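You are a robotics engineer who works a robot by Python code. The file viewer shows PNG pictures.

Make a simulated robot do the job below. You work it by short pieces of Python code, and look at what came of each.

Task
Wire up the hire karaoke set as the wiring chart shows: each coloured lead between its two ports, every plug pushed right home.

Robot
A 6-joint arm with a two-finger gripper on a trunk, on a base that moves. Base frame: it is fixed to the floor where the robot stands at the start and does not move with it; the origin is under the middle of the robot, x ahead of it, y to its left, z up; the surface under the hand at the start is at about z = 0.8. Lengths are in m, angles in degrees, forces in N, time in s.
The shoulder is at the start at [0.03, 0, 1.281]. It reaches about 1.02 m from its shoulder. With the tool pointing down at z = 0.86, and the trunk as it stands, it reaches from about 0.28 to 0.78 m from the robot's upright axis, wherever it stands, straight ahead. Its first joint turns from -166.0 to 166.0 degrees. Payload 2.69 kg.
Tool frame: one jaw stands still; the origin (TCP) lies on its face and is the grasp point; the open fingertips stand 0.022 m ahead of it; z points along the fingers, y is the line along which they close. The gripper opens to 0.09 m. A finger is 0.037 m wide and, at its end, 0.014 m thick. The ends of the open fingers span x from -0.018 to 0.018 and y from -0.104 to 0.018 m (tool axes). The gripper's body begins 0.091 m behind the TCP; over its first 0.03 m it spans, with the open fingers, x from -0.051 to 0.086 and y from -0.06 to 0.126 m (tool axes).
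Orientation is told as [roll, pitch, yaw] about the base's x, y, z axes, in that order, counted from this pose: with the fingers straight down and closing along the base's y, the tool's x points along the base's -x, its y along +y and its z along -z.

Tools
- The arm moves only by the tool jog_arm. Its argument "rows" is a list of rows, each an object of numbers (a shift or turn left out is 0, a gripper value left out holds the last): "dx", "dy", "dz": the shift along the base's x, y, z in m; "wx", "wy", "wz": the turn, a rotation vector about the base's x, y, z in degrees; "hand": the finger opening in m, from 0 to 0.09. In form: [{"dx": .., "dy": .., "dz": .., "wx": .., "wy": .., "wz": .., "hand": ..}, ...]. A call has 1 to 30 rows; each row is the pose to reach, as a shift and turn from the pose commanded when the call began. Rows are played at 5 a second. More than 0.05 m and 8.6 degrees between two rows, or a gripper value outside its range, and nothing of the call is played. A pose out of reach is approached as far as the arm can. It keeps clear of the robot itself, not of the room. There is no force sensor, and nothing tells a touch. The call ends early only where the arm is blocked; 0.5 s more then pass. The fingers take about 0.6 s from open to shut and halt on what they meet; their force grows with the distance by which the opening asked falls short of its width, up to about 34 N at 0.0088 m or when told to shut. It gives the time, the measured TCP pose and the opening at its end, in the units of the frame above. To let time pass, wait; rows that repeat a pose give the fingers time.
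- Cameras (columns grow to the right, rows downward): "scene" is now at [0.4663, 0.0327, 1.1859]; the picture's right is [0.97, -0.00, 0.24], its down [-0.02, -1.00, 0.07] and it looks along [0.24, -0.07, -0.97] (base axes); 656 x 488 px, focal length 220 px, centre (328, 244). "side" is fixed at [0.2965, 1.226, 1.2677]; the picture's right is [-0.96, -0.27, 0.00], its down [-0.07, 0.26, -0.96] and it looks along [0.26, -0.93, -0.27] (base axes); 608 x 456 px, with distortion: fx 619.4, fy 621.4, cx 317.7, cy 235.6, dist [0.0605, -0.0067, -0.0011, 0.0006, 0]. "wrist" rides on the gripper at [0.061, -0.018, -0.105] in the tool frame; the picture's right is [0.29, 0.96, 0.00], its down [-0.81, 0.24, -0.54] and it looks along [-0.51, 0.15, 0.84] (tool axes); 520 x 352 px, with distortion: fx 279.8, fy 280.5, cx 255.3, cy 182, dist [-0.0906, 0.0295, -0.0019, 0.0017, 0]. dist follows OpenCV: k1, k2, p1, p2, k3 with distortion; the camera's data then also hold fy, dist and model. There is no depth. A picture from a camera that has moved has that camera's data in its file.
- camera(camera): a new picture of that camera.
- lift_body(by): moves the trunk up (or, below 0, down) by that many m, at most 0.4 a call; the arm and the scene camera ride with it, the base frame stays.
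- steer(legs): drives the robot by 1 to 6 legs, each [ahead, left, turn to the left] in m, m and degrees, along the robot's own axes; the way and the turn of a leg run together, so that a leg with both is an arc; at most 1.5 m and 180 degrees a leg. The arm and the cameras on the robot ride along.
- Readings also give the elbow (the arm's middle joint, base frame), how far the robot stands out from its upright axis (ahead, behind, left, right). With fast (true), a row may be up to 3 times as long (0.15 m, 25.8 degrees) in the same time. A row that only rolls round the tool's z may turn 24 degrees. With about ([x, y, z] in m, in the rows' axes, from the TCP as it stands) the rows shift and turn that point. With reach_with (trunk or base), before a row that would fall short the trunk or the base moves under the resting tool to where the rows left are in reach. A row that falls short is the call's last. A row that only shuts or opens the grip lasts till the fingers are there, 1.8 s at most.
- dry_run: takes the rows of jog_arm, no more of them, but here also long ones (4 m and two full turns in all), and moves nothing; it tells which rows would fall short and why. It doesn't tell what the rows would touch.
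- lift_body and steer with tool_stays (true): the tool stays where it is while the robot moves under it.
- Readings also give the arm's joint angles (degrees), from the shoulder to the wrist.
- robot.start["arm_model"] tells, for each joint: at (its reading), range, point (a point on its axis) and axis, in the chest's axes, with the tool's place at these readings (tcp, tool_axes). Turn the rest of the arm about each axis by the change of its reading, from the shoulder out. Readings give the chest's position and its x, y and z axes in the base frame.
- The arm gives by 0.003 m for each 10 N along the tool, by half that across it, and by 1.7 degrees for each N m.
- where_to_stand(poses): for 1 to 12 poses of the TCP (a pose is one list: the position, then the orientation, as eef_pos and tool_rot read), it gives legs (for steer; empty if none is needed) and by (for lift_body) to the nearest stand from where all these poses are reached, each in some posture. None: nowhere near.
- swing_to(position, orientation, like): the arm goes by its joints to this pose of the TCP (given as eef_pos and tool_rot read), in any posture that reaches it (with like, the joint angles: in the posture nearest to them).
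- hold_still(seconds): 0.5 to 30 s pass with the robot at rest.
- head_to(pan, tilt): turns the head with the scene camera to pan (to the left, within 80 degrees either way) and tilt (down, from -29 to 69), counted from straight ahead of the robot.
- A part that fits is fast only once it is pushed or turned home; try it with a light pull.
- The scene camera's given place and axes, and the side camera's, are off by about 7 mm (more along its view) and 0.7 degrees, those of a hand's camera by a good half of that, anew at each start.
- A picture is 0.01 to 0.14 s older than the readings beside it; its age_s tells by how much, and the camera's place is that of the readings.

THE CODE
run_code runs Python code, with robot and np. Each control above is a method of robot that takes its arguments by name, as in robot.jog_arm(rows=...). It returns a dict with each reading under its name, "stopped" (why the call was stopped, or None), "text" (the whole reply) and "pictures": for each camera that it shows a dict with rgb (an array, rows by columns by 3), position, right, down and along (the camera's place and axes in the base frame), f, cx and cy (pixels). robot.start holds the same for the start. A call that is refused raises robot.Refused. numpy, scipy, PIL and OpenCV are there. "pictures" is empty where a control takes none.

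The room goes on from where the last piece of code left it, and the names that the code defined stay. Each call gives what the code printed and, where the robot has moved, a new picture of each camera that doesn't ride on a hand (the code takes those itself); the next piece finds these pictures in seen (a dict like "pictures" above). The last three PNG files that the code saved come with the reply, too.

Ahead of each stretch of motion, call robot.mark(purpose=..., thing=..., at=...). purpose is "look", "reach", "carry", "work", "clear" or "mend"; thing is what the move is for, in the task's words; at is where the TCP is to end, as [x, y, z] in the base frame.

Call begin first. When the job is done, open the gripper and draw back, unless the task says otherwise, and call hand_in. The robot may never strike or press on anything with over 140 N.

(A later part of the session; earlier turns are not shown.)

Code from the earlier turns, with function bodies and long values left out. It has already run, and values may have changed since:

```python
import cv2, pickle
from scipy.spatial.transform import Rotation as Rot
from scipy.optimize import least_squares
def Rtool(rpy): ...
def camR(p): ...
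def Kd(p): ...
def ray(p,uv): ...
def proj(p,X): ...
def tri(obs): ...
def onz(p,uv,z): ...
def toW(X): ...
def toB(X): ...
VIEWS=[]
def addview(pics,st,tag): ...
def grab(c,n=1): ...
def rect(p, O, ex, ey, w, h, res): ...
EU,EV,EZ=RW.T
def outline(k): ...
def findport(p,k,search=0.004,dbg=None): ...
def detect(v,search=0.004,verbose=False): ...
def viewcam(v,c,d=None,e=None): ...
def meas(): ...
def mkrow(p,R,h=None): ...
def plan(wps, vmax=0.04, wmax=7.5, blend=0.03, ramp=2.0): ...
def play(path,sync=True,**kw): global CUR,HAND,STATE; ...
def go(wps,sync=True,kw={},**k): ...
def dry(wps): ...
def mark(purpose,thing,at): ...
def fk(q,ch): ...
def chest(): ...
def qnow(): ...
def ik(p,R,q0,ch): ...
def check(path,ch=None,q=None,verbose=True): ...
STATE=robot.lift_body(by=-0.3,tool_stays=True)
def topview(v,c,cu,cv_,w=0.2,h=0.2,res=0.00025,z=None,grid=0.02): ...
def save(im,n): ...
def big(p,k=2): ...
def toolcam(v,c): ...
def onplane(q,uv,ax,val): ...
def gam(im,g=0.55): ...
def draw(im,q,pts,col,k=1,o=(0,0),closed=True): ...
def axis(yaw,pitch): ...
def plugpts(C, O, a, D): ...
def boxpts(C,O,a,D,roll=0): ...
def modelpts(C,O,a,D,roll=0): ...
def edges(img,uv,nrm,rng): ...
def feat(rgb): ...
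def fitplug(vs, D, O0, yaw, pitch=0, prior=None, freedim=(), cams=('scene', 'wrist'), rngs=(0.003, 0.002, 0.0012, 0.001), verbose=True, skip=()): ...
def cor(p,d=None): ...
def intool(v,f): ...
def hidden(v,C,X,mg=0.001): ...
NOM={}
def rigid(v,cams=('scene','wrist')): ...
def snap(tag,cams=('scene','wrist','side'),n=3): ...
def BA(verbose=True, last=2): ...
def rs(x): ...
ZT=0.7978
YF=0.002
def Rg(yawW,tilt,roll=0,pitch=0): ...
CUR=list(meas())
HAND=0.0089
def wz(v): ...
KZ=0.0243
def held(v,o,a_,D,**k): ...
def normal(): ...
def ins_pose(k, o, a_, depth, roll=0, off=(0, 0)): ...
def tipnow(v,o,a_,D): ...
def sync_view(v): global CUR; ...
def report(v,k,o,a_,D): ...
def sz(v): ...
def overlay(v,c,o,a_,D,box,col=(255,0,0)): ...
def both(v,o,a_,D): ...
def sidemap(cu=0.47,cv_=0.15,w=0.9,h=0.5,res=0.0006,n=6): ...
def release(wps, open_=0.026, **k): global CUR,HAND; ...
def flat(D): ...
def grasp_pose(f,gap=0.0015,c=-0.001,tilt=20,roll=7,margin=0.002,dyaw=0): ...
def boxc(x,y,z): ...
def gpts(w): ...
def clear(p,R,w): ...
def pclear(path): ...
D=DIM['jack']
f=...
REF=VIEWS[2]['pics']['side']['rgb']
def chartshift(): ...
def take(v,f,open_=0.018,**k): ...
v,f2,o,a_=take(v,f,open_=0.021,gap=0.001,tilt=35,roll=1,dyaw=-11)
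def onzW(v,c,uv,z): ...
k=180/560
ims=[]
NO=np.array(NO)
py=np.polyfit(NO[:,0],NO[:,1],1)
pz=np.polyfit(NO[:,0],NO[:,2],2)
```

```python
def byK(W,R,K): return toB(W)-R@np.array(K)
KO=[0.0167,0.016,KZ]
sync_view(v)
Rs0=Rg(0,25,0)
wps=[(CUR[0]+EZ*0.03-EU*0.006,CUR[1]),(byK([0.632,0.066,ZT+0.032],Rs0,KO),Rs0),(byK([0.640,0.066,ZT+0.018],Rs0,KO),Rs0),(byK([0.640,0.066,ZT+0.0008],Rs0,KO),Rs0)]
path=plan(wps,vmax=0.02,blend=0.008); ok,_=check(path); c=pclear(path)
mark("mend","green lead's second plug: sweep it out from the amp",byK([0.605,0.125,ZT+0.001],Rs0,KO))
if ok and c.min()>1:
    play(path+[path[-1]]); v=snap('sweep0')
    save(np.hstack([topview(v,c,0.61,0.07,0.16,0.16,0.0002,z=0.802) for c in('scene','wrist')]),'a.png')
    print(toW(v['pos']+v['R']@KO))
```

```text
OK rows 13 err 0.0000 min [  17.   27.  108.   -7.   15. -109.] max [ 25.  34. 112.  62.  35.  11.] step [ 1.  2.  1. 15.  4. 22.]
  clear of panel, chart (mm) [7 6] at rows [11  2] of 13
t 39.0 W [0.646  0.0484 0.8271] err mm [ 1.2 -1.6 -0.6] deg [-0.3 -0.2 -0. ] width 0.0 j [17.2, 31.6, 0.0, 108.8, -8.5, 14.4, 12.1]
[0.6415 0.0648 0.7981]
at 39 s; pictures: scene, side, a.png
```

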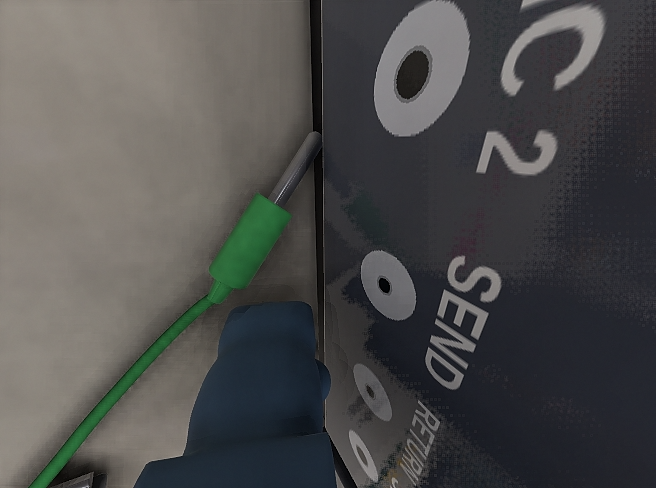

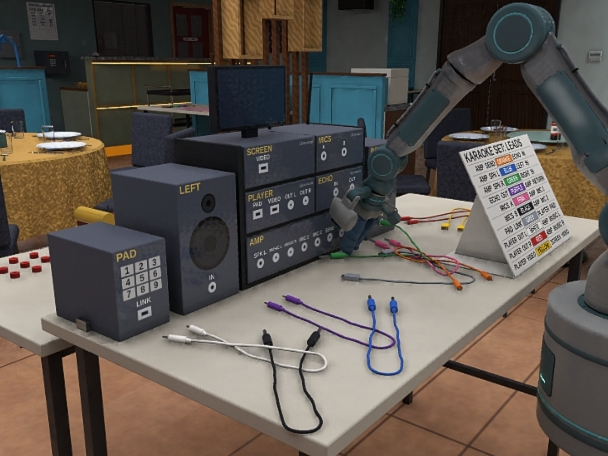

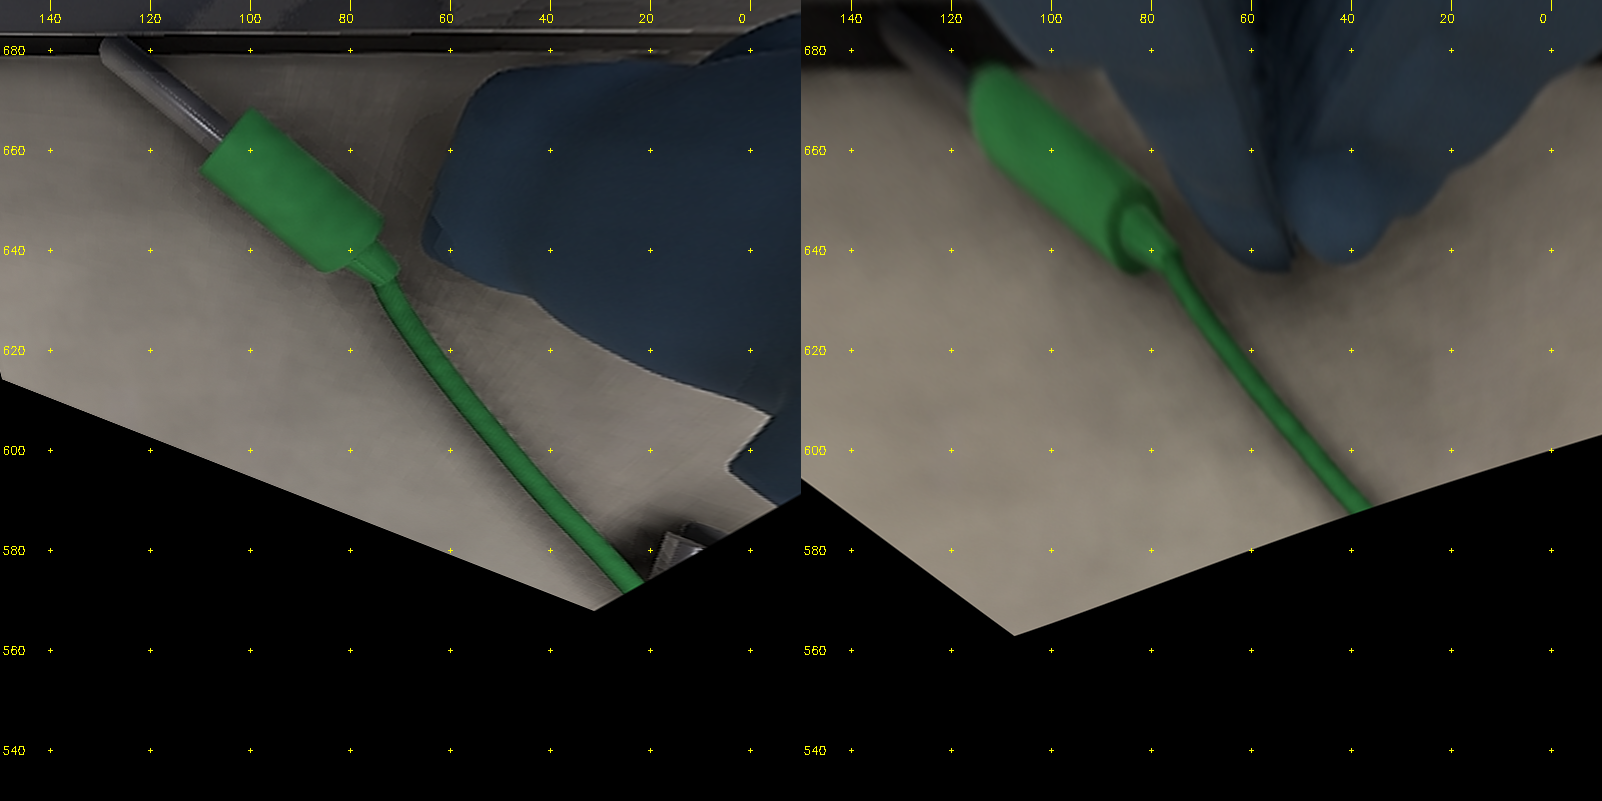

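```python
z0=ZT+0.001
wps=[(byK([0.638,0.080,z0],Rs0,KO),Rs0),(byK([0.622,0.105,z0],Rs0,KO),Rs0),(byK([0.604,0.122,z0],Rs0,KO),Rs0)]
path=plan(wps,vmax=0.012,blend=0.006)
c0=list(CUR); CUR=[path[-1][0],Rs0]
path+=plan([(byK([0.600,0.116,z0+0.03],Rs0,KO),Rs0),(toB([0.595,0.135,0.875]),Rg(8,20,12),0.02)],vmax=0.025,blend=0.01); CUR=c0
ok,_=check(path); c=pclear(path)
if ok and c.min()>1:
    play(path); v=snap('g2hover2'); detect(v,0.003); BA(False)
    save(np.hstack([topview(v,c,0.62,0.12,0.16,0.16,0.0002) for c in('scene','wrist')]),'a.png')
```

```text
OK rows 14 err 0.0000 min [ 10.  25. 108. -21.  14. -20.] max [ 17.  32. 114.  26.  26.  30.] step [ 1.  2.  1. 17.  4. 18.]
  clear of panel, chart (mm) [ 6 31] at rows [0 0] of 14
t 42.7 W [0.5934 0.1359 0.8752] err mm [-1.6  0.9  0.2] deg [0.  0.1 0.1] width 0.02 j [13.8, 24.4, 0.0, 111.1, 26.2, 26.5, -20.0]
at 43 s; pictures: scene, side, a.png
```

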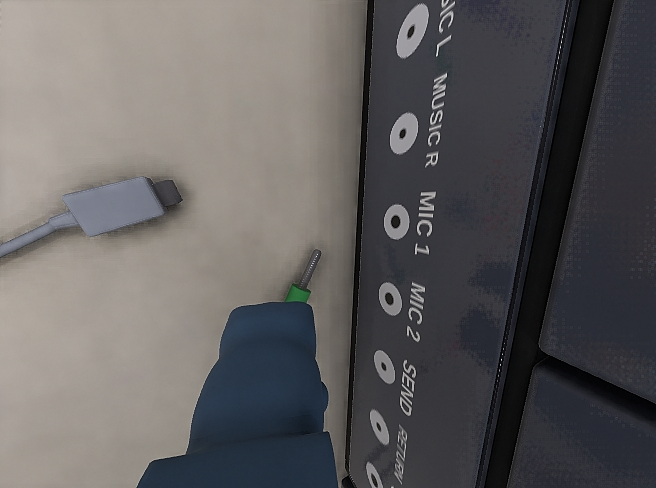

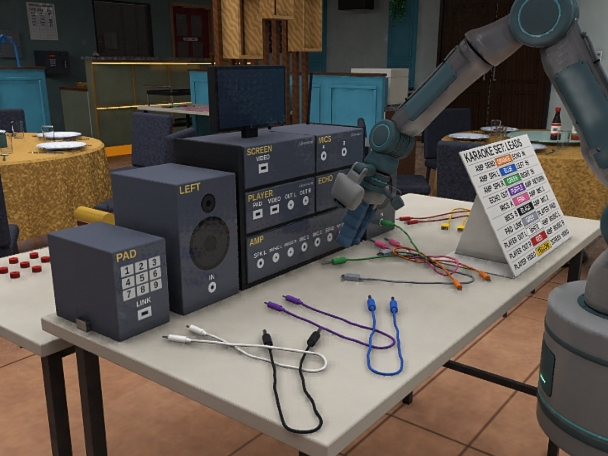

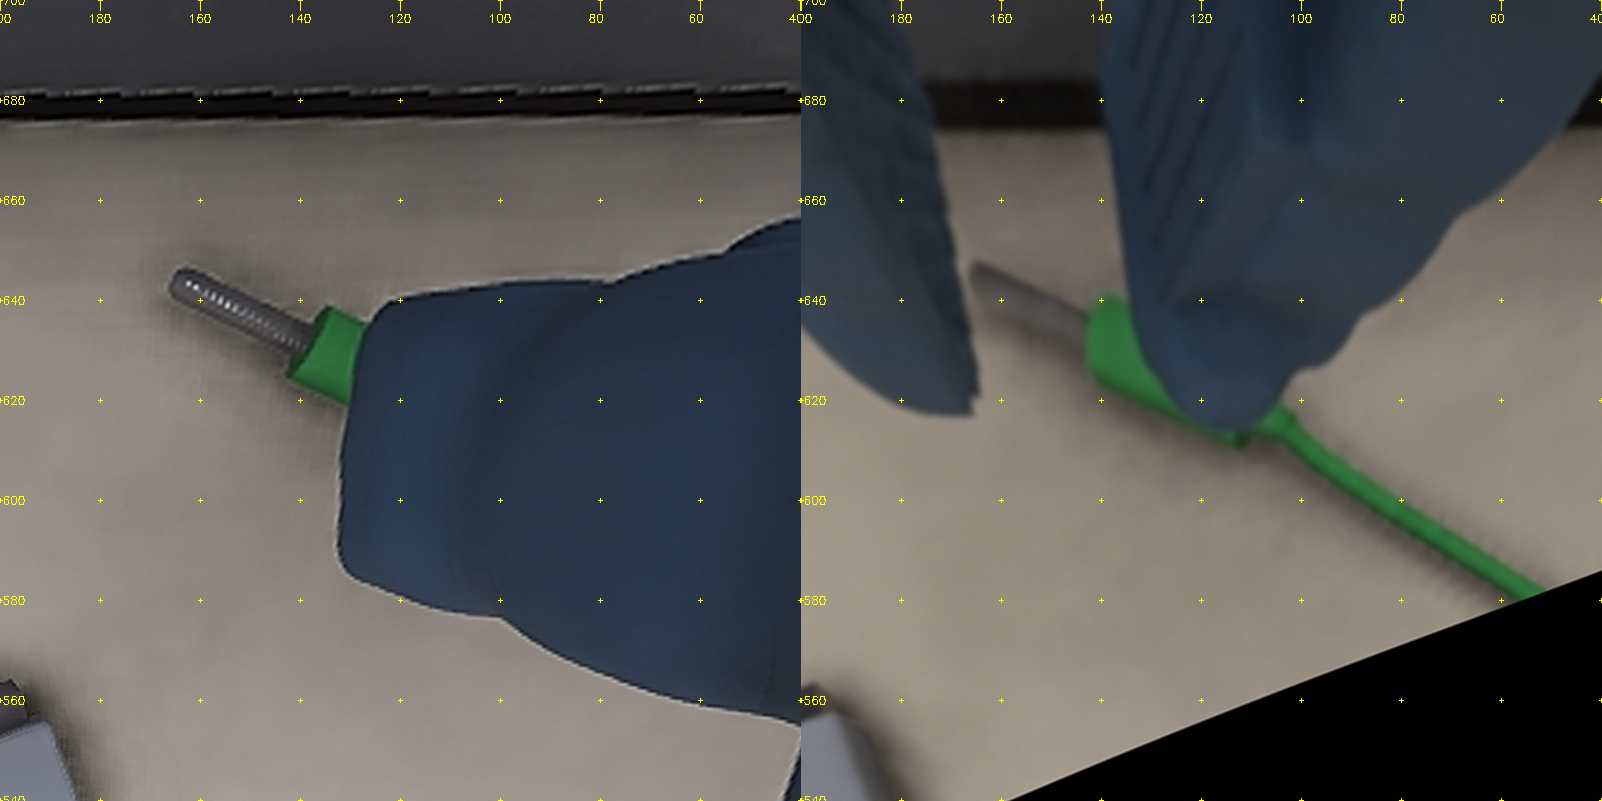

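```python
f=fitplug(v,D,[0.631,0.138,0.805],63,prior=flat(D))
def boxdraw(im,q,vv,x,y,z,col,k,o):
    P_=boxc(x,y,z)@vv['R'].T+vv['pos']
    for i in range(8):
        for b in(1,2,4):
            if not i&b: draw(im,q,[P_[i],P_[i|b]],col,k,o,False)
ims=[]
for vv in [VIEWS[0],VIEWS[3],[w_ for w_ in VIEWS if w_['tag']=='g2pre'][0],VIEWS[-1],[w_ for w_ in VIEWS if w_['tag']=='sweep0'][0],[w_ for w_ in VIEWS if w_['tag']=='g2hover'][0]]:
    q=viewcam(vv,'side'); c=proj(q,vv['pos']+vv['R']@[0,0,-0.08])[0].astype(int); o_=c-[45,55]
    im=np.ascontiguousarray(gam(cv2.resize(vv['pics']['side']['rgb'][o_[1]:o_[1]+110,o_[0]:o_[0]+90],None,fx=6,fy=6,interpolation=cv2.INTER_CUBIC),0.6))
    boxdraw(im,q,vv,[-.025,.025],[-.06,.0],[-.091,-.125],(255,255,0),6,o_); ims.append(im)
save(np.vstack([np.hstack(ims[:3]),np.hstack(ims[3:])]),'a.png')
```

```text
plug [631.41 138.82 805.12  64.34  -0.3    0.  ] sd [0.09 0.06 0.13 0.24 0.36 0.01] n [41, 39] inl 76 / 80
at 43 s; pictures: a.png
```

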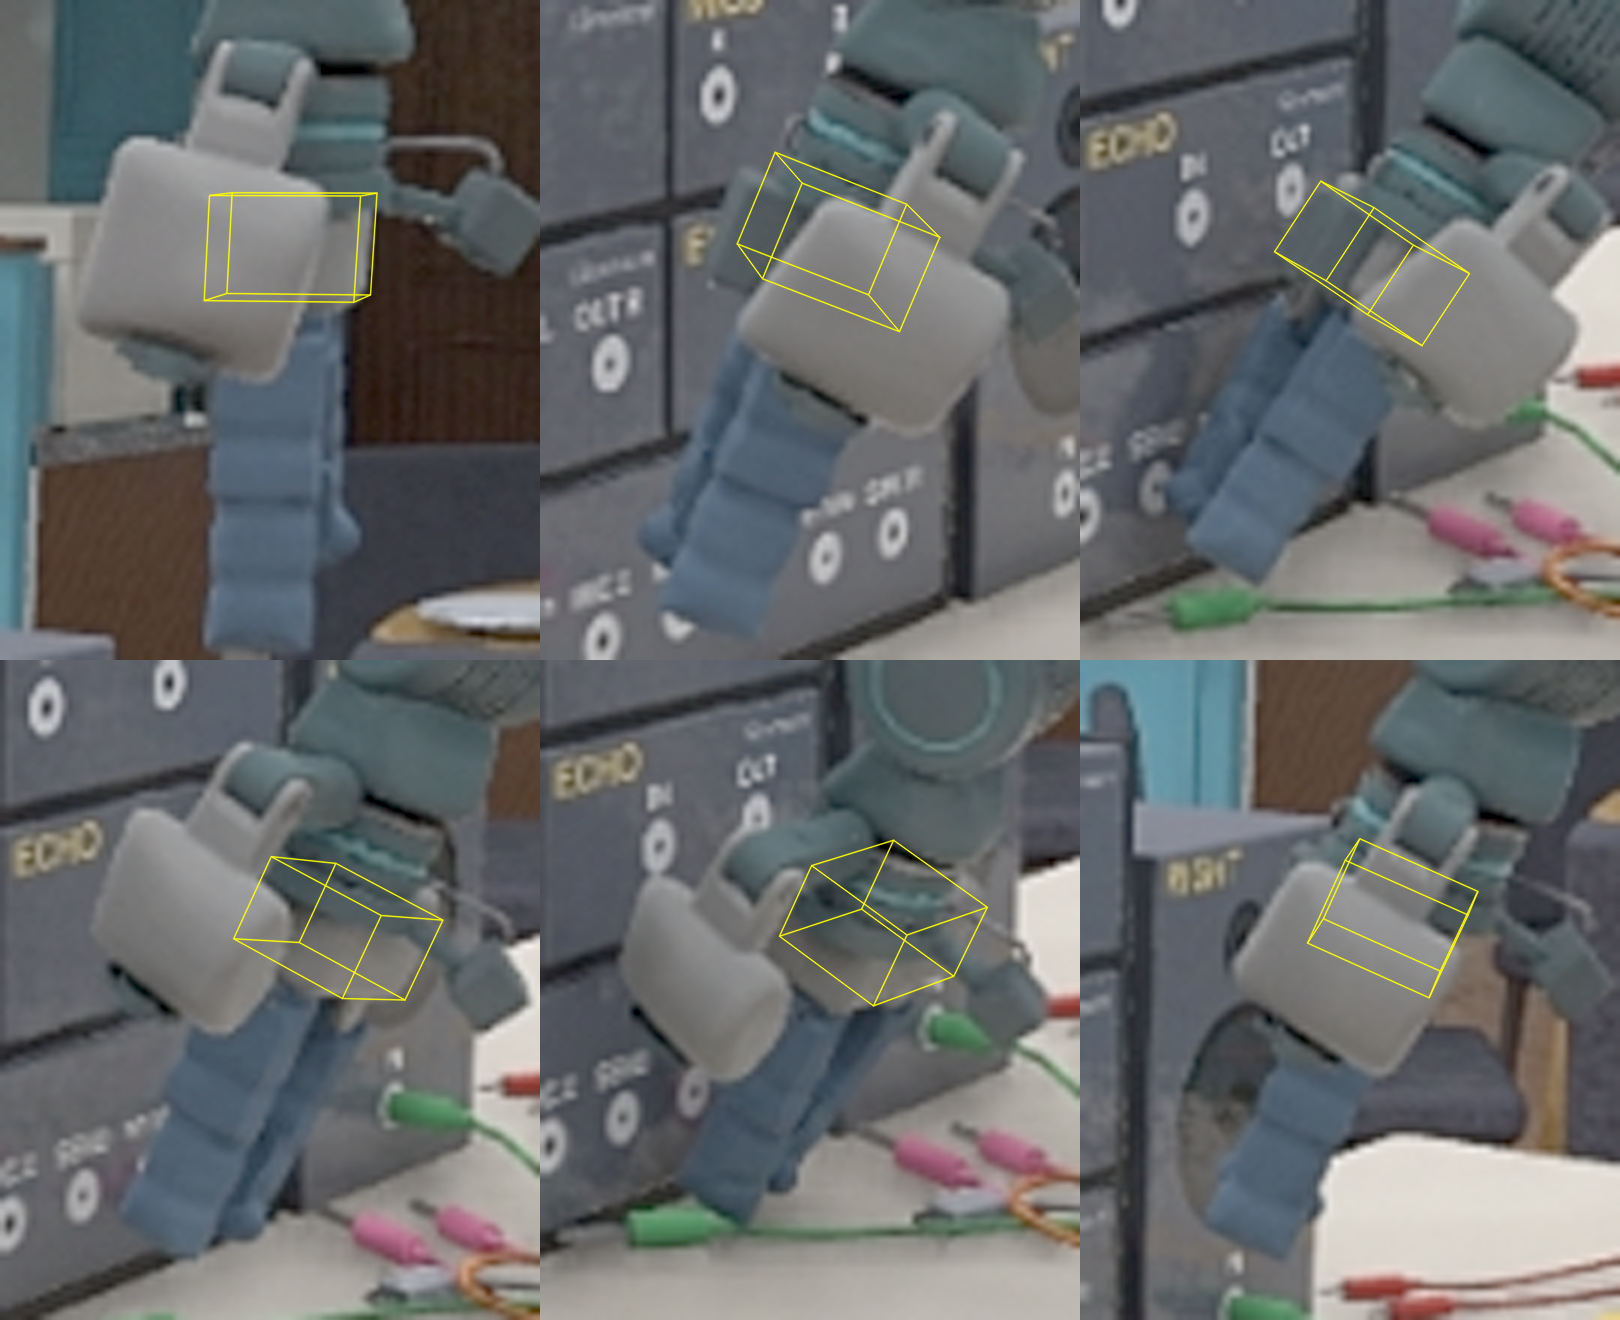

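```python
def nose(w): return np.polyval(py,w*1e3)*1e-3-0.0002,(np.polyval(pz,min(w,0.034)*1e3)-0.5)*1e-3
def lowest(R,w):
    yn,zn=nose(w); return (R@[0.0167,YF,KZ])[2],(R@[0.0137,yn,zn])[2]-0.0097
def gpts(w):
    yn,zn=nose(w)
    return np.r_[boxc([-.017,.017],[.002,.017],[KZ]),boxc([-.019,.019],[.002,.036],[-.03,-.09]),boxc([-.0185,.0185],[yn-.009],[zn]),boxc([-.016,.016],[yn-.018],[-.02]),boxc([-.016,.016],[-.058],[-.06]),
        boxc([-.022,.03],[-.06,.04],[-.091,-.125]),boxc([-.042,.03],[-.02,.03],[-.088,-.125]),boxc([-.05,.03],[.05,.126],[-.075,-.14]),boxc([.05,.086],[-.04,.005],[-.095,-.135]),
        np.array([[.047*np.cos(t),.047*np.sin(t),z] for t in np.arange(12)*np.pi/6 for z in(-.17,-.24,-.28)])]
def grasp_pose(f,gap=0.0015,c=-0.001,tilt=20,roll=14,margin=0.002,w=0.012,dyaw=0):
    D=f['D']; hw=D['W']/2 if 'W' in D else D['R']; hh=D['H']/2 if 'W' in D else D['R']; t=np.radians(tilt)
    ahead=max(0.0167*np.cos(t)+KZ*np.sin(t),0.012*np.cos(t)+0.008*np.sin(t)+0.0097)+margin
    if 'W' in D: hw=hw*np.cos(np.radians(roll))+hh*np.sin(np.radians(roll))
    R=Rg(f['yaw']+dyaw,tilt,roll); a=axis(f['yaw']+dyaw,0); s0=0.025
    O=toB(f['O'])-axis(f['yaw'],0)*s0+a*s0; O[2]=ZT+hh
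    A=np.array([a,R[:,1],EZ]); b=np.array([a@O-ahead,R[:,1]@O-(YF-hw-gap),ZT+c-min(lowest(R,w))])
    return np.linalg.solve(A,b),R
for ro in(4,7,10,12,14,16,18,20):
    R=Rg(0,20,ro); print(ro,[round((lowest(R,w)[1]-lowest(R,w)[0])*1e3,1) for w in(0.007,0.010,0.012,0.015,0.018,0.022,0.026)])
sync_view(v)
pA,RA=grasp_pose(f,gap=0.008,c=0.0008,roll=4,w=0.026,tilt=21)
fB=dict(f); fB['O']=f['O']+toW(np.cross(EZ,axis(f['yaw'],0)))*0.028
pB,RB=grasp_pose(fB,gap=0.002,c=0.0005,roll=13,w=0.019)
path=plan([(pA+EZ*0.035-EU*0.006,RA,0.026),(pA,RA)],vmax=0.025,blend=0.012); path+=[path[-1]]
c0,h0=list(CUR),HAND; CUR=[pA,RA]; HAND=0.026
path+=plan([(pB,RB,0.019)],vmax=0.008,wmax=3); CUR,HAND=c0,h0
ok,_=check(path); c=pclear(path)
mark("mend","green lead's second plug: draw it clear of the amp and grip",pB)
if ok and c.min()>3:
    play(path+[path[-1]],sync=False); v=snap('g2raked')
    save(np.hstack([sz(v),wz(v)]),'a.png')
```

```text
4 [np.float64(6.2), np.float64(4.9), np.float64(4.2), np.float64(3.1), np.float64(2.2), np.float64(1.3), np.float64(0.5)]
7 [np.float64(5.2), np.float64(3.7), np.float64(2.9), np.float64(1.7), np.float64(0.6), np.float64(-0.6), np.float64(-1.5)]
10 [np.float64(4.1), np.float64(2.5), np.float64(1.5), np.float64(0.2), np.float64(-1.0), np.float64(-2.4), np.float64(-3.6)]
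12 [np.float64(3.3), np.float64(1.7), np.float64(0.6), np.float64(-0.8), np.float64(-2.1), np.float64(-3.7), np.float64(-5.0)]
14 [np.float64(2.6), np.float64(0.8), np.float64(-0.3), np.float64(-1.8), np.float64(-3.3), np.float64(-4.9), np.float64(-6.4)]
16 [np.float64(1.8), np.float64(-0.1), np.float64(-1.2), np.float64(-2.9), np.float64(-4.4), np.float64(-6.2), np.float64(-7.8)]
18 [np.float64(1.0), np.float64(-0.9), np.float64(-2.2), np.float64(-3.9), np.float64(-5.5), np.float64(-7.5), np.float64(-9.2)]
20 [np.float64(0.2), np.float64(-1.8), np.float64(-3.1), np.float64(-5.0), np.float64(-6.7), np.float64(-8.7), np.float64(-10.6)]
OK rows 18 err 0.0000 min [ 14.  24.  96.  26.  26. -84.] max [ 19.  38. 111.  32.  52. -20.] step [1. 2. 2. 2. 3. 9.]
  clear of panel, chart (mm) [14 46] at rows [10  2] of 18
t 47.0 W [0.5936 0.1294 0.8288] err mm [0.5 1.1 0. ] deg [-0.   0.1  0.1] width 0.0192 j [19.3, 37.3, 0.0, 97.0, 30.9, 51.6, -80.5]
at 47 s; pictures: scene, side, a.png
```

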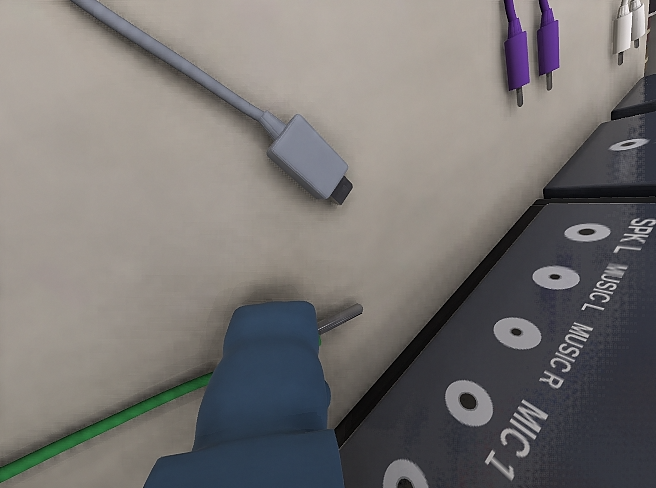

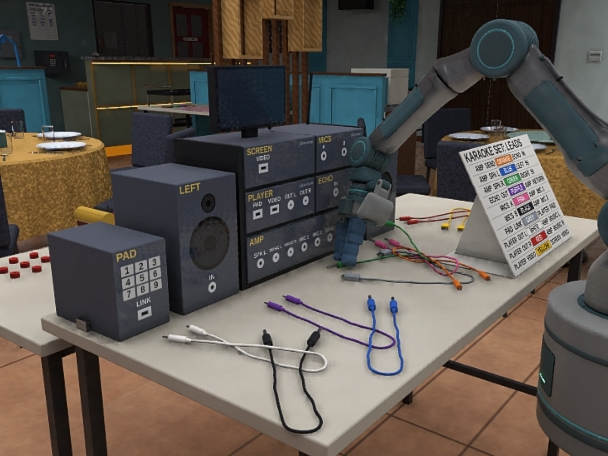

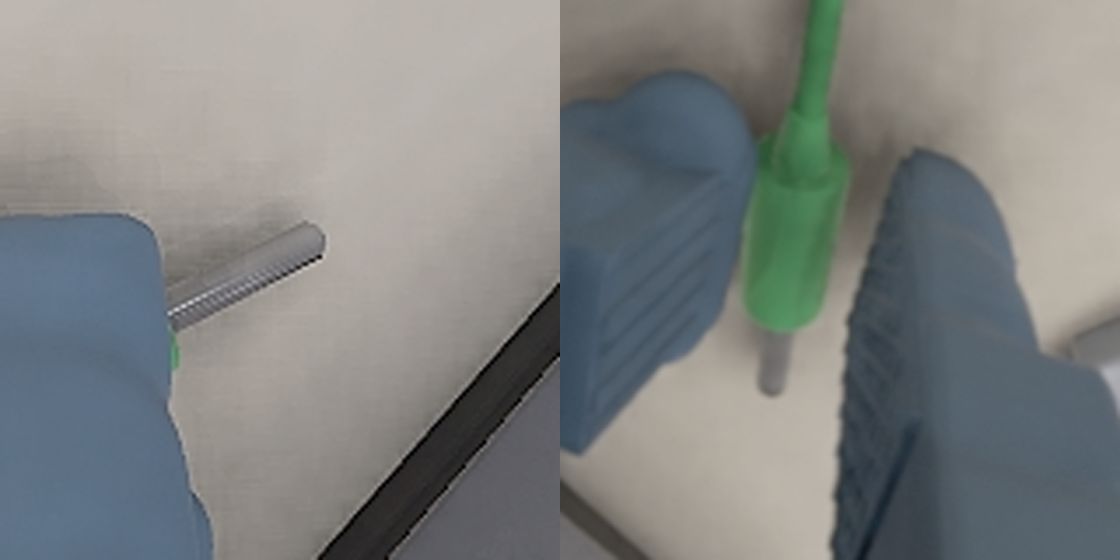

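```python
f=fitplug(v,D,fB['O']-toW(np.cross(EZ,axis(f['yaw'],0)))*0.005,f['yaw']+3,prior=flat(D),rngs=(0.005,0.003,0.002,0.001)); print(intool(v,f))
im0=np.hstack([f['im'],wz(v)])
def squeeze(gp,gR,w0):
    return [(gp,gR,w0),(gp,gR,w0),(gp,gR,w0-0.006),(gp,gR,0.0),(gp,gR,0.0)]
def inhand(f,tag='closed'):
    v=snap(tag); D=f['D']; hw=D['W']/2 if 'W' in D else D['R']
    o,a_=intool(v,f); o[1]=YF-hw-0.001; a_[1]=-0.03 if 'W' not in D else 0; a_/=np.linalg.norm(a_)
    f2,o,a_=held(v,o,a_,D); return v,f2,o,a_
if f['sd'][:3].max()<0.5:
    sync_view(v); gp,gR=grasp_pose(f,gap=0.0003,c=-0.0015,roll=14,w=0.012)
    print(toW(gp-CUR[0])*1e3,clear(gp,gR,0.015))
    path=plan([(gp,gR,0.015)],vmax=0.005,wmax=3,ramp=1); path+=squeeze(gp,gR,0.015)
    play(path,sync=False); v,f2,o,a_=inhand(f)
    save(np.vstack([im0,np.hstack([f2['im'],wz(v)])]),'a.png')
```

```text
plug [609.46 147.97 805.62  62.21   1.34   0.  ] sd [0.15 0.26 0.17 0.24 0.55 0.01] n [15, 42] inl 25 / 57
(array([-0.015 , -0.0113,  0.0276]), array([-0.9494, -0.0306,  0.3126]))
[ 2.8455 -4.0756 -4.6363] (13, 92)
t 49.2 W [0.5966 0.1252 0.825 ] err mm [ 0.2 -0.2  1.2] deg [-0.1  0.1 -0.1] width 0.01 j [19.9, 37.9, 0.0, 96.5, 31.3, 51.7, -79.0]
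plug [612.22 149.29 805.45  57.73  -0.26   0.  ] sd [0.06 0.07 0.09 0.18 0.27 0.01] n [32, 32] inl 45 / 64
 in tool [-20.7  -7.3  27.2] tilt 19.1 yaw -4.2 tip [-49.   -9.6  37. ] rear [ 9.  -5.  16.9]
at 49 s; pictures: scene, side, a.png
```

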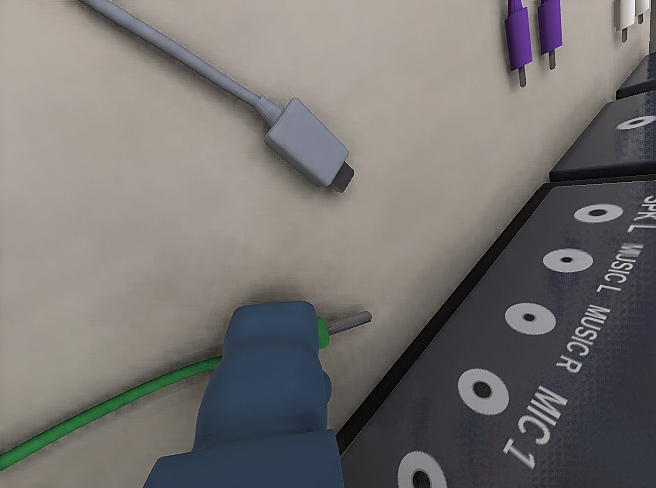

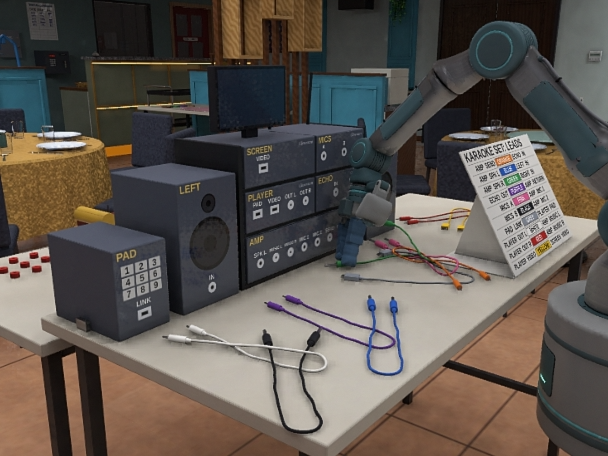

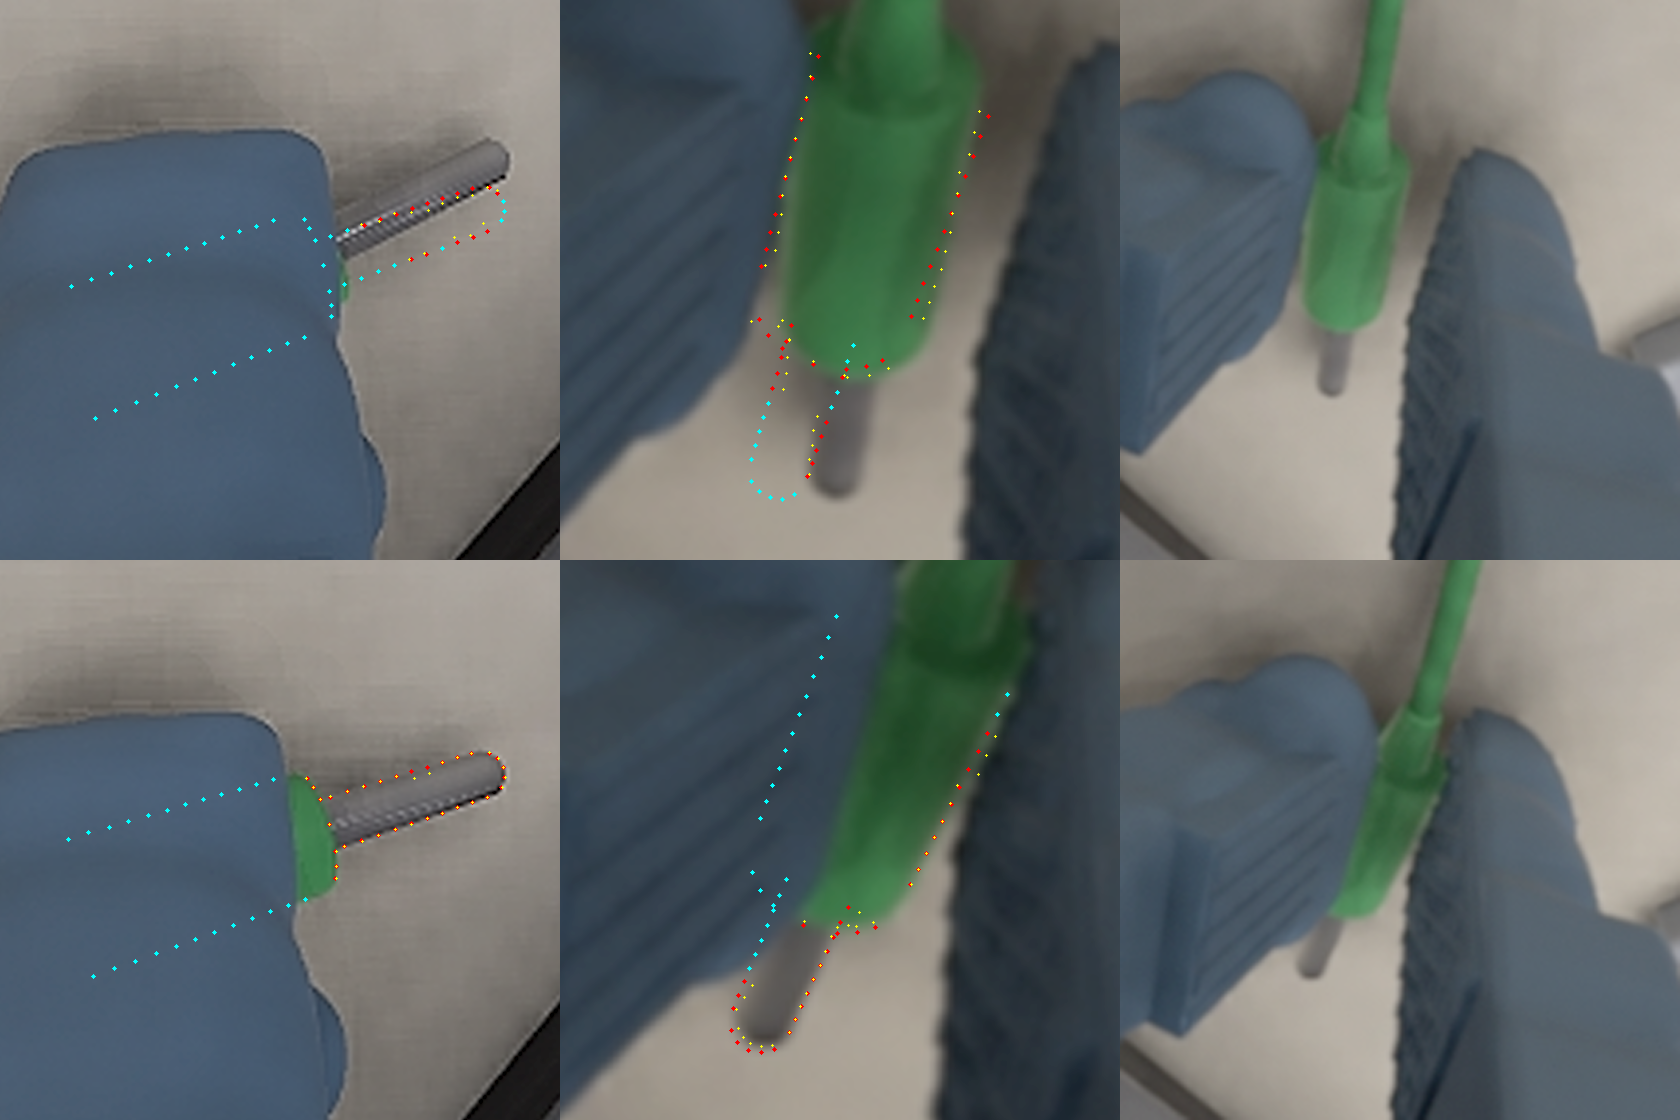

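```python
def gradimgs(rgb):
    F=cv2.GaussianBlur(feat(rgb),(0,0),0.9); return cv2.Sobel(F,cv2.CV_32F,1,0)/8,cv2.Sobel(F,cv2.CV_32F,0,1)/8
def coarse(v,D,O0,yaw,pitch=0,cams=('scene','wrist'),lat=0.008,ax=0.008,dyaw=14,up=0):
    G={c:gradimgs(v['pics'][c]['rgb']) for c in cams}; Q={c:viewcam(v,c) for c in cams}; best=(-1,)
    a0=axis(yaw,pitch); l0=np.cross(EZ,axis(yaw,0)); mid=toB(O0)-a0*0.008
    S=np.array([a0*i+l0*j+EZ*k for i in np.arange(-ax,ax+1e-9,0.001) for j in np.arange(-lat,lat+1e-9,0.0008) for k in np.arange(-up,up+1e-9,0.001)])
    for dy in np.arange(-dyaw,dyaw+0.1,2):
        a=axis(yaw+dy,pitch); O=mid+a*0.008; tot=np.zeros(len(S))
        for c in cams:
            q=Q[c]; Pp,T,Oo,kind=modelpts(q['position'],O,a,D); ok_=~hidden(v,q['position'],Pp,0.002)&(kind>=0); Pp,T,kind=Pp[ok_],T[ok_],kind[ok_]
            if len(Pp)<3: continue
            uv=proj(q,Pp); tg=proj(q,Pp+T*1e-4)-uv; tg/=np.linalg.norm(tg,axis=1,keepdims=True)
            U=proj(q,(Pp[None]+S[:,None]).reshape(-1,3)).reshape(len(S),-1,2).astype(np.float32)
            gx=cv2.remap(G[c][0],U[...,0],U[...,1],cv2.INTER_LINEAR); gy=cv2.remap(G[c][1],U[...,0],U[...,1],cv2.INTER_LINEAR)
            gn=np.linalg.norm(gx*tg[None,:,1,None]-gy*tg[None,:,0,None],axis=2)
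            tot+=(np.sqrt(np.minimum(gn,18))*np.where(np.isin(kind,(1,3)),1.5,1)).sum(1)
        i=tot.argmax()
        if tot[i]>best[0]: best=(tot[i],toW(O+S[i]),yaw+dy)
    return best[1],best[2]
def findplug(v,D,O0,yaw,cams=('scene','wrist'),**k):
    O0=np.r_[O0[:2],ZT+(D['H']/2 if 'W' in D else D['R'])]
    O,y=coarse(v,D,O0,yaw,cams=cams,**k); return fitplug(v,D,O,y,prior=flat(D),cams=cams,rngs=(0.0015,0.001,0.001))
ft=findplug(VIEWS[-2],D,fB['O'],64); print(intool(VIEWS[-2],ft))
def approach(k,o,a_,D,via,stop=0.005,roll=0,vmax=0.03,thing=''):
    pp,pR=ins_pose(k,o,a_,D['l']+stop,roll); n=normal()
    wps=[(w[0],pR if w[1] is None else w[1]) for w in via]+[(pp-n*0.03,pR),(pp-n*0.012,pR)]
    path=plan(wps,vmax=vmax,blend=0.018); path+=[(pp-n*0.006,pR,HAND),(pp-n*0.002,pR,HAND),(pp,pR,HAND),(pp,pR,HAND)]
    ok,_=check(path); c=pclear(path); return path,ok and c.min()>1
def atport(k,o,a_,D):
    v=snap('at'+k); detect(v,0.003); BA(False); print('  rings',[k_ for k_ in v['obs'] if k_[0]!='side']); report(v,k,o,a_,D); return v
path,ok=approach('SPKR',o,a_,D,[(CUR[0]+EZ*0.04-EU*0.005,CUR[1]),(toB([0.575,0.05,0.885]),Rg(20,20,4))])
mark("carry","green lead's second plug to AMP SPK R",ins_pose('SPKR',o,a_,0)[0])
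if ok:
    play(path); v=atport('SPKR',o,a_,D); f3,o3,a3=held(v,o,a_,D,rngs=(0.0015,0.001,0.001)); report(v,'SPKR',o3,a3,D)
    save(np.vstack([both(v,o,a_,D),f3['im']]),'a.png')
```

```text
plug [607.58 150.01 805.24  69.92   0.35   0.  ] sd [0.07 0.18 0.12 0.14 0.28 0.01] n [21, 53] inl 50 / 74
(array([-0.0156, -0.0089,  0.0288]), array([-0.9296,  0.0964,  0.3557]))
OK rows 16 err 0.0000 min [ 20.  22.  96.   5.  24. -79.] max [ 24.  38. 114.  31.  54. -12.] step [ 1.  3.  3.  7.  5. 11.]
  clear of panel, chart (mm) [14  9] at rows [0 9] of 16
t 52.6 W [ 0.6147 -0.0075  0.8644] err mm [ 0.4 -1.3  0.6] deg [ 0.1  0.1 -0.1] width 0.01 j [24.4, 26.4, 0.0, 108.9, 5.9, 25.9, -12.2]
  rings [('scene', 'SEND'), ('scene', 'RET'), ('scene', 'SPKR'), ('wrist', 'MUSR'), ('wrist', 'MIC1'), ('wrist', 'MIC2'), ('wrist', 'SPKR')]
  tip-port mm u -4.5 v -0.7 z -0.8 | shoulder gap 34.5 | yaw -0.1 pitch -0.1
plug [642.66 -11.52 844.12   0.8   -0.33   0.  ] sd [0.09 0.08 0.1  0.25 0.28 0.01] n [27, 28] inl 42 / 55
 in tool [-19.4  -6.5  27.4] tilt 19.3 yaw -3.7 tip [-47.6  -8.5  37.3] rear [10.3 -4.5 17. ]
  tip-port mm u -5.8 v 0.2 z -1.6 | shoulder gap 35.8 | yaw 0.4 pitch -0.3
at 53 s; pictures: scene, side, a.png
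```

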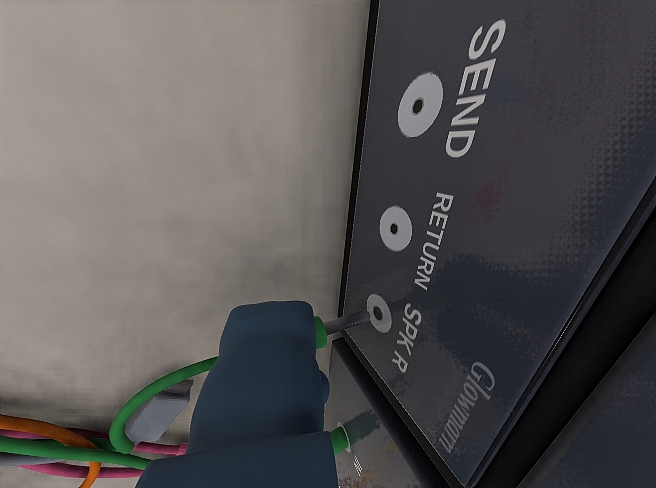

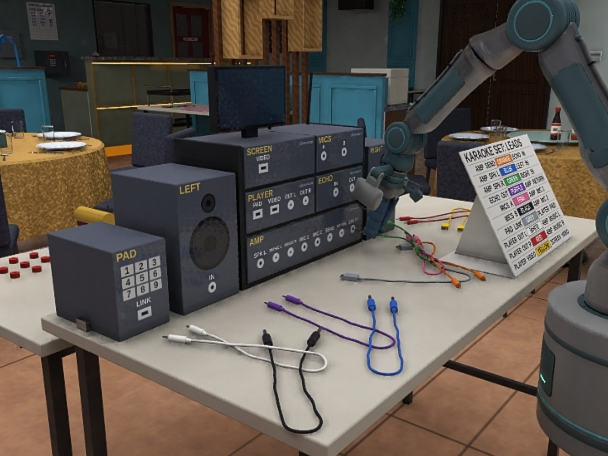

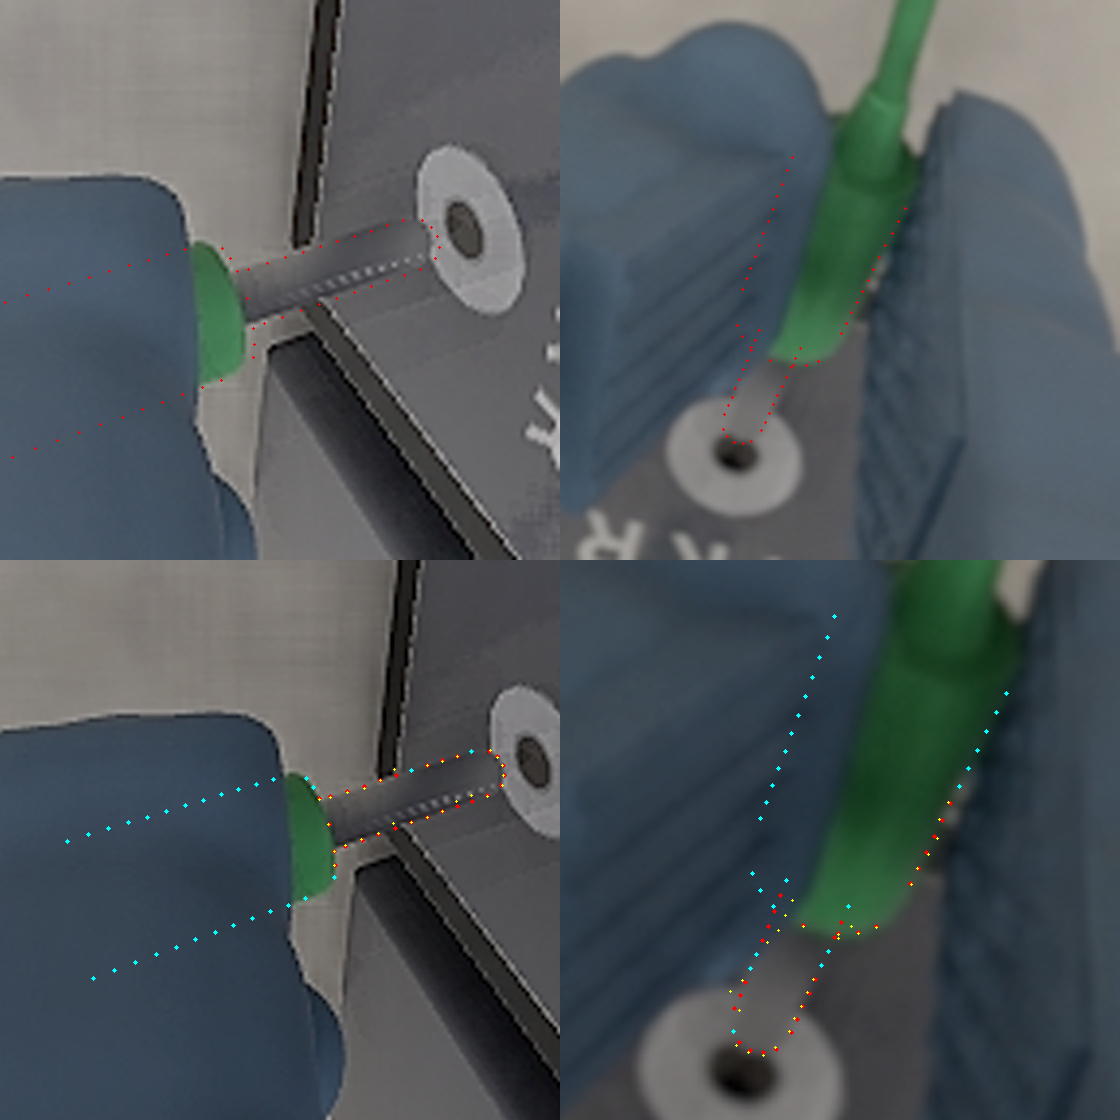

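```python
def fingeredges(rgb):
    b=(rgb[...,2].astype(np.float32)-rgb[...,0])/(rgb.astype(np.float32).sum(2)+30); 
    def cross(pr):
        lo,hi=np.median(pr[:3]),np.median(pr[-3:]); return ((hi-pr)/(hi-lo)).clip(0,1).sum()
    g=rgb[...,0].astype(np.float32)
    top=np.median([294+cross(g[294:310,x]) for x in range(255,300)]); left=np.median([215+cross(g[y,215:240]) for y in range(318,340)]); right=np.median([326-cross(g[y,304:326][::-1]) for y in range(308,314)])
    return round(float(top),2),round(float(left),2),round(float(right),2)
for vv in VIEWS[1:]:
    raw=vv['raw']; Rs_=raw[2]['scene'][1]
    print(vv['tag'].ljust(10),fingeredges(vv['pics']['scene']['rgb']),(raw[1].T@(raw[2]['scene'][0]-raw[0])*1e3).round(1),Rot.from_matrix(raw[1].T@Rs_@NOM['scene'][1].T).as_rotvec(degrees=True).round(2),(vv.get('e',np.zeros(6))[:3]*1e3).round(1),np.degrees(vv.get('e',np.zeros(6))[3:]).round(2),len([k for k in vv['obs'] if k[0]!='side']))
print(STATE['head pan, tilt'])
```

```text
head       (300.29, 227.12, 315.67) [-12.9  73.2 -63.4] [-0.01 -0.04  0.01] [0. 0. 0.] [ 0.01 -0.    0.01] 29
low        (300.27, 227.05, 315.91) [-12.8  73.3 -63.5] [ 0.01 -0.04  0.01] [-0.   0.1 -0. ] [ 0.    0.01 -0.  ] 29
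g1hover    (300.58, 225.6, 322.51) [-14.1  73.6 -64. ] [0.01 0.06 0.03] [ 0.1  0.2 -0.1] [-0.03  0.   -0.  ] 8
code42:5: RuntimeWarning: divide by zero encountered in divide
  lo,hi=np.median(pr[:3]),np.median(pr[-3:]); return ((hi-pr)/(hi-lo)).clip(0,1).sum()
code42:5: RuntimeWarning: invalid value encountered in divide
  lo,hi=np.median(pr[:3]),np.median(pr[-3:]); return ((hi-pr)/(hi-lo)).clip(0,1).sum()
g1pre      (nan, 223.58, 315.12) [-13.9  72.9 -64.5] [-0.01 -0.05  0.  ] [-0.2 -0.2  0.3] [ 0.   -0.01 -0.02] 4
g1down     (299.93, 224.96, 314.61) [-13.4  73.1 -63.8] [-0.01  0.03 -0.03] [ 0.  0. -0.] [-0.02  0.01 -0.04] 4
g1closed   (299.91, 225.11, 315.3) [-13.5  73.1 -63.8] [-0.02  0.07 -0.04] [-0.  -0.  -0.1] [-0.01  0.01 -0.  ] 4
g1down2    (300.39, 224.43, 314.41) [-14.6  73.8 -63.7] [ 0.03  0.1  -0.01] [ 0.2  0.1 -0.1] [0.01 0.   0.04] 3
g1closed2  (300.35, 224.02, 314.3) [-14.5  73.8 -63.7] [-0.01 -0.08 -0.01] [0.2 0.1 0.1] [ 0.02 -0.01  0.03] 3
g1lift     (300.89, 225.85, 314.85) [-13.8  73.  -64.3] [ 0.06 -0.05 -0.03] [ 0.  -0.2  0.1] [ 0.02 -0.01  0.  ] 4
g1port     (301.38, 223.82, 312.94) [-13.5  73.  -64.3] [ 0.01 -0.16  0.07] [-0.3  0.1  0.1] [ 0.02 -0.01  0.03] 5
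g1mouth    (301.5, 223.73, 312.94) [-13.7  72.8 -63.7] [ 0.07 -0.22  0.03] [-0.2 -0.1 -0.1] [-0.    0.   -0.01] 5
g1in       (301.5, 223.88, 316.0) [-14.   74.2 -63.4] [ 0.03  0.05 -0.04] [-0.1  0.2 -0.1] [-0.01  0.01  0.  ] 2
g1home     (301.5, 223.89, 313.41) [-15.3  74.7 -63.4] [ 0.03 -0.03 -0.04] [0.1 0.1 0.1] [-0.    0.   -0.01] 2
g1push     (301.59, 223.87, 313.27) [-15.3  74.6 -63.5] [-0.01 -0.09 -0.01] [0.2 0.1 0.2] [ 0.   -0.   -0.01] 2
g1pull     (301.54, 223.74, 313.59) [-15.4  74.7 -63.4] [ 0.04 -0.03 -0.03] [ 0.3 -0.1  0.2] [ 0.   -0.   -0.02] 2
g2hover    (301.0, 224.8, 317.3) [-14.1  72.1 -64.8] [-0.13  0.01 -0.02] [-0.2 -0.4  0.3] [-0.01 -0.01  0.04] 15
g2pre      (nan, 220.33, 316.15) [-13.6  73.7 -64.4] [-0.01 -0.09 -0.02] [-0.1  0.  -0.2] [ 0.02 -0.    0.01] 9
closed     (300.83, 222.58, 313.5) [-14.2  73.3 -64.9] [ 0.11 -0.05  0.09] [0. 0. 0.] [0. 0. 0.] 0
sweep0     (301.47, 222.65, 317.82) [-14.1  74.1 -64.1] [ 0.04 -0.07  0.05] [0. 0. 0.] [0. 0. 0.] 0
g2hover2   (301.89, 224.84, 312.88) [-14.7  72.9 -64.4] [ 0.11 -0.06 -0.  ] [ 0.1 -0.4  0.1] [-0.05  0.02 -0.  ] 11
g2raked    (301.1, 226.22, 315.32) [-13.5  73.1 -63.7] [ 0.02 -0.12  0.08] [0. 0. 0.] [0. 0. 0.] 0
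closed     (300.76, 225.38, 316.14) [-13.5  73.5 -64.2] [ 0.05 -0.1   0.05] [0. 0. 0.] [0. 0. 0.] 0
atSPKR     (301.39, 224.12, 312.98) [-13.7  73.6 -62.8] [-0.06  0.05  0.  ] [-0.1  0.4 -0.6] [0.03 0.   0.02] 7
[-8.0, 23.9]
at 53 s; pictures: none, as the robot has not moved
```

```python
sel=[VIEWS[1]]+[w_ for w_ in VIEWS if w_['tag'] in('g1hover','g1lift','g1port','g2hover2','g2raked','closed','atSPKR')][:]
sel=[w_ for i,w_ in enumerate(sel) if i!=4]
ims=[]
for vv in sel[:8]:
    im=gam(cv2.resize(vv['pics']['scene']['rgb'][292:342,280:330],None,fx=8,fy=8,interpolation=cv2.INTER_NEAREST),0.7).copy()
    cv2.line(im,(0,(301-292)*8),(400,(301-292)*8),(255,0,0),1); cv2.line(im,((314-280)*8,0),((314-280)*8,400),(255,0,0),1); cv2.putText(im,vv['tag'],(5,390),0,0.7,(255,255,0)); ims.append(im)
ims2=[]
for vv in sel[:8]:
    im=gam(cv2.resize(vv['pics']['wrist']['rgb'][108:158,245:295],None,fx=8,fy=8,interpolation=cv2.INTER_NEAREST),0.7).copy()
    cv2.line(im,(0,(118-108)*8),(400,(118-108)*8),(255,0,0),1); cv2.line(im,((264-245)*8,0),((264-245)*8,400),(255,0,0),1); cv2.putText(im,vv['tag'],(5,390),0,0.7,(255,255,0)); ims2.append(im)
save(np.vstack([np.hstack(ims[:4]),np.hstack(ims[4:8]),np.hstack(ims2[:4]),np.hstack(ims2[4:8])]),'a.png')
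```

```text
at 53 s; pictures: a.png
```

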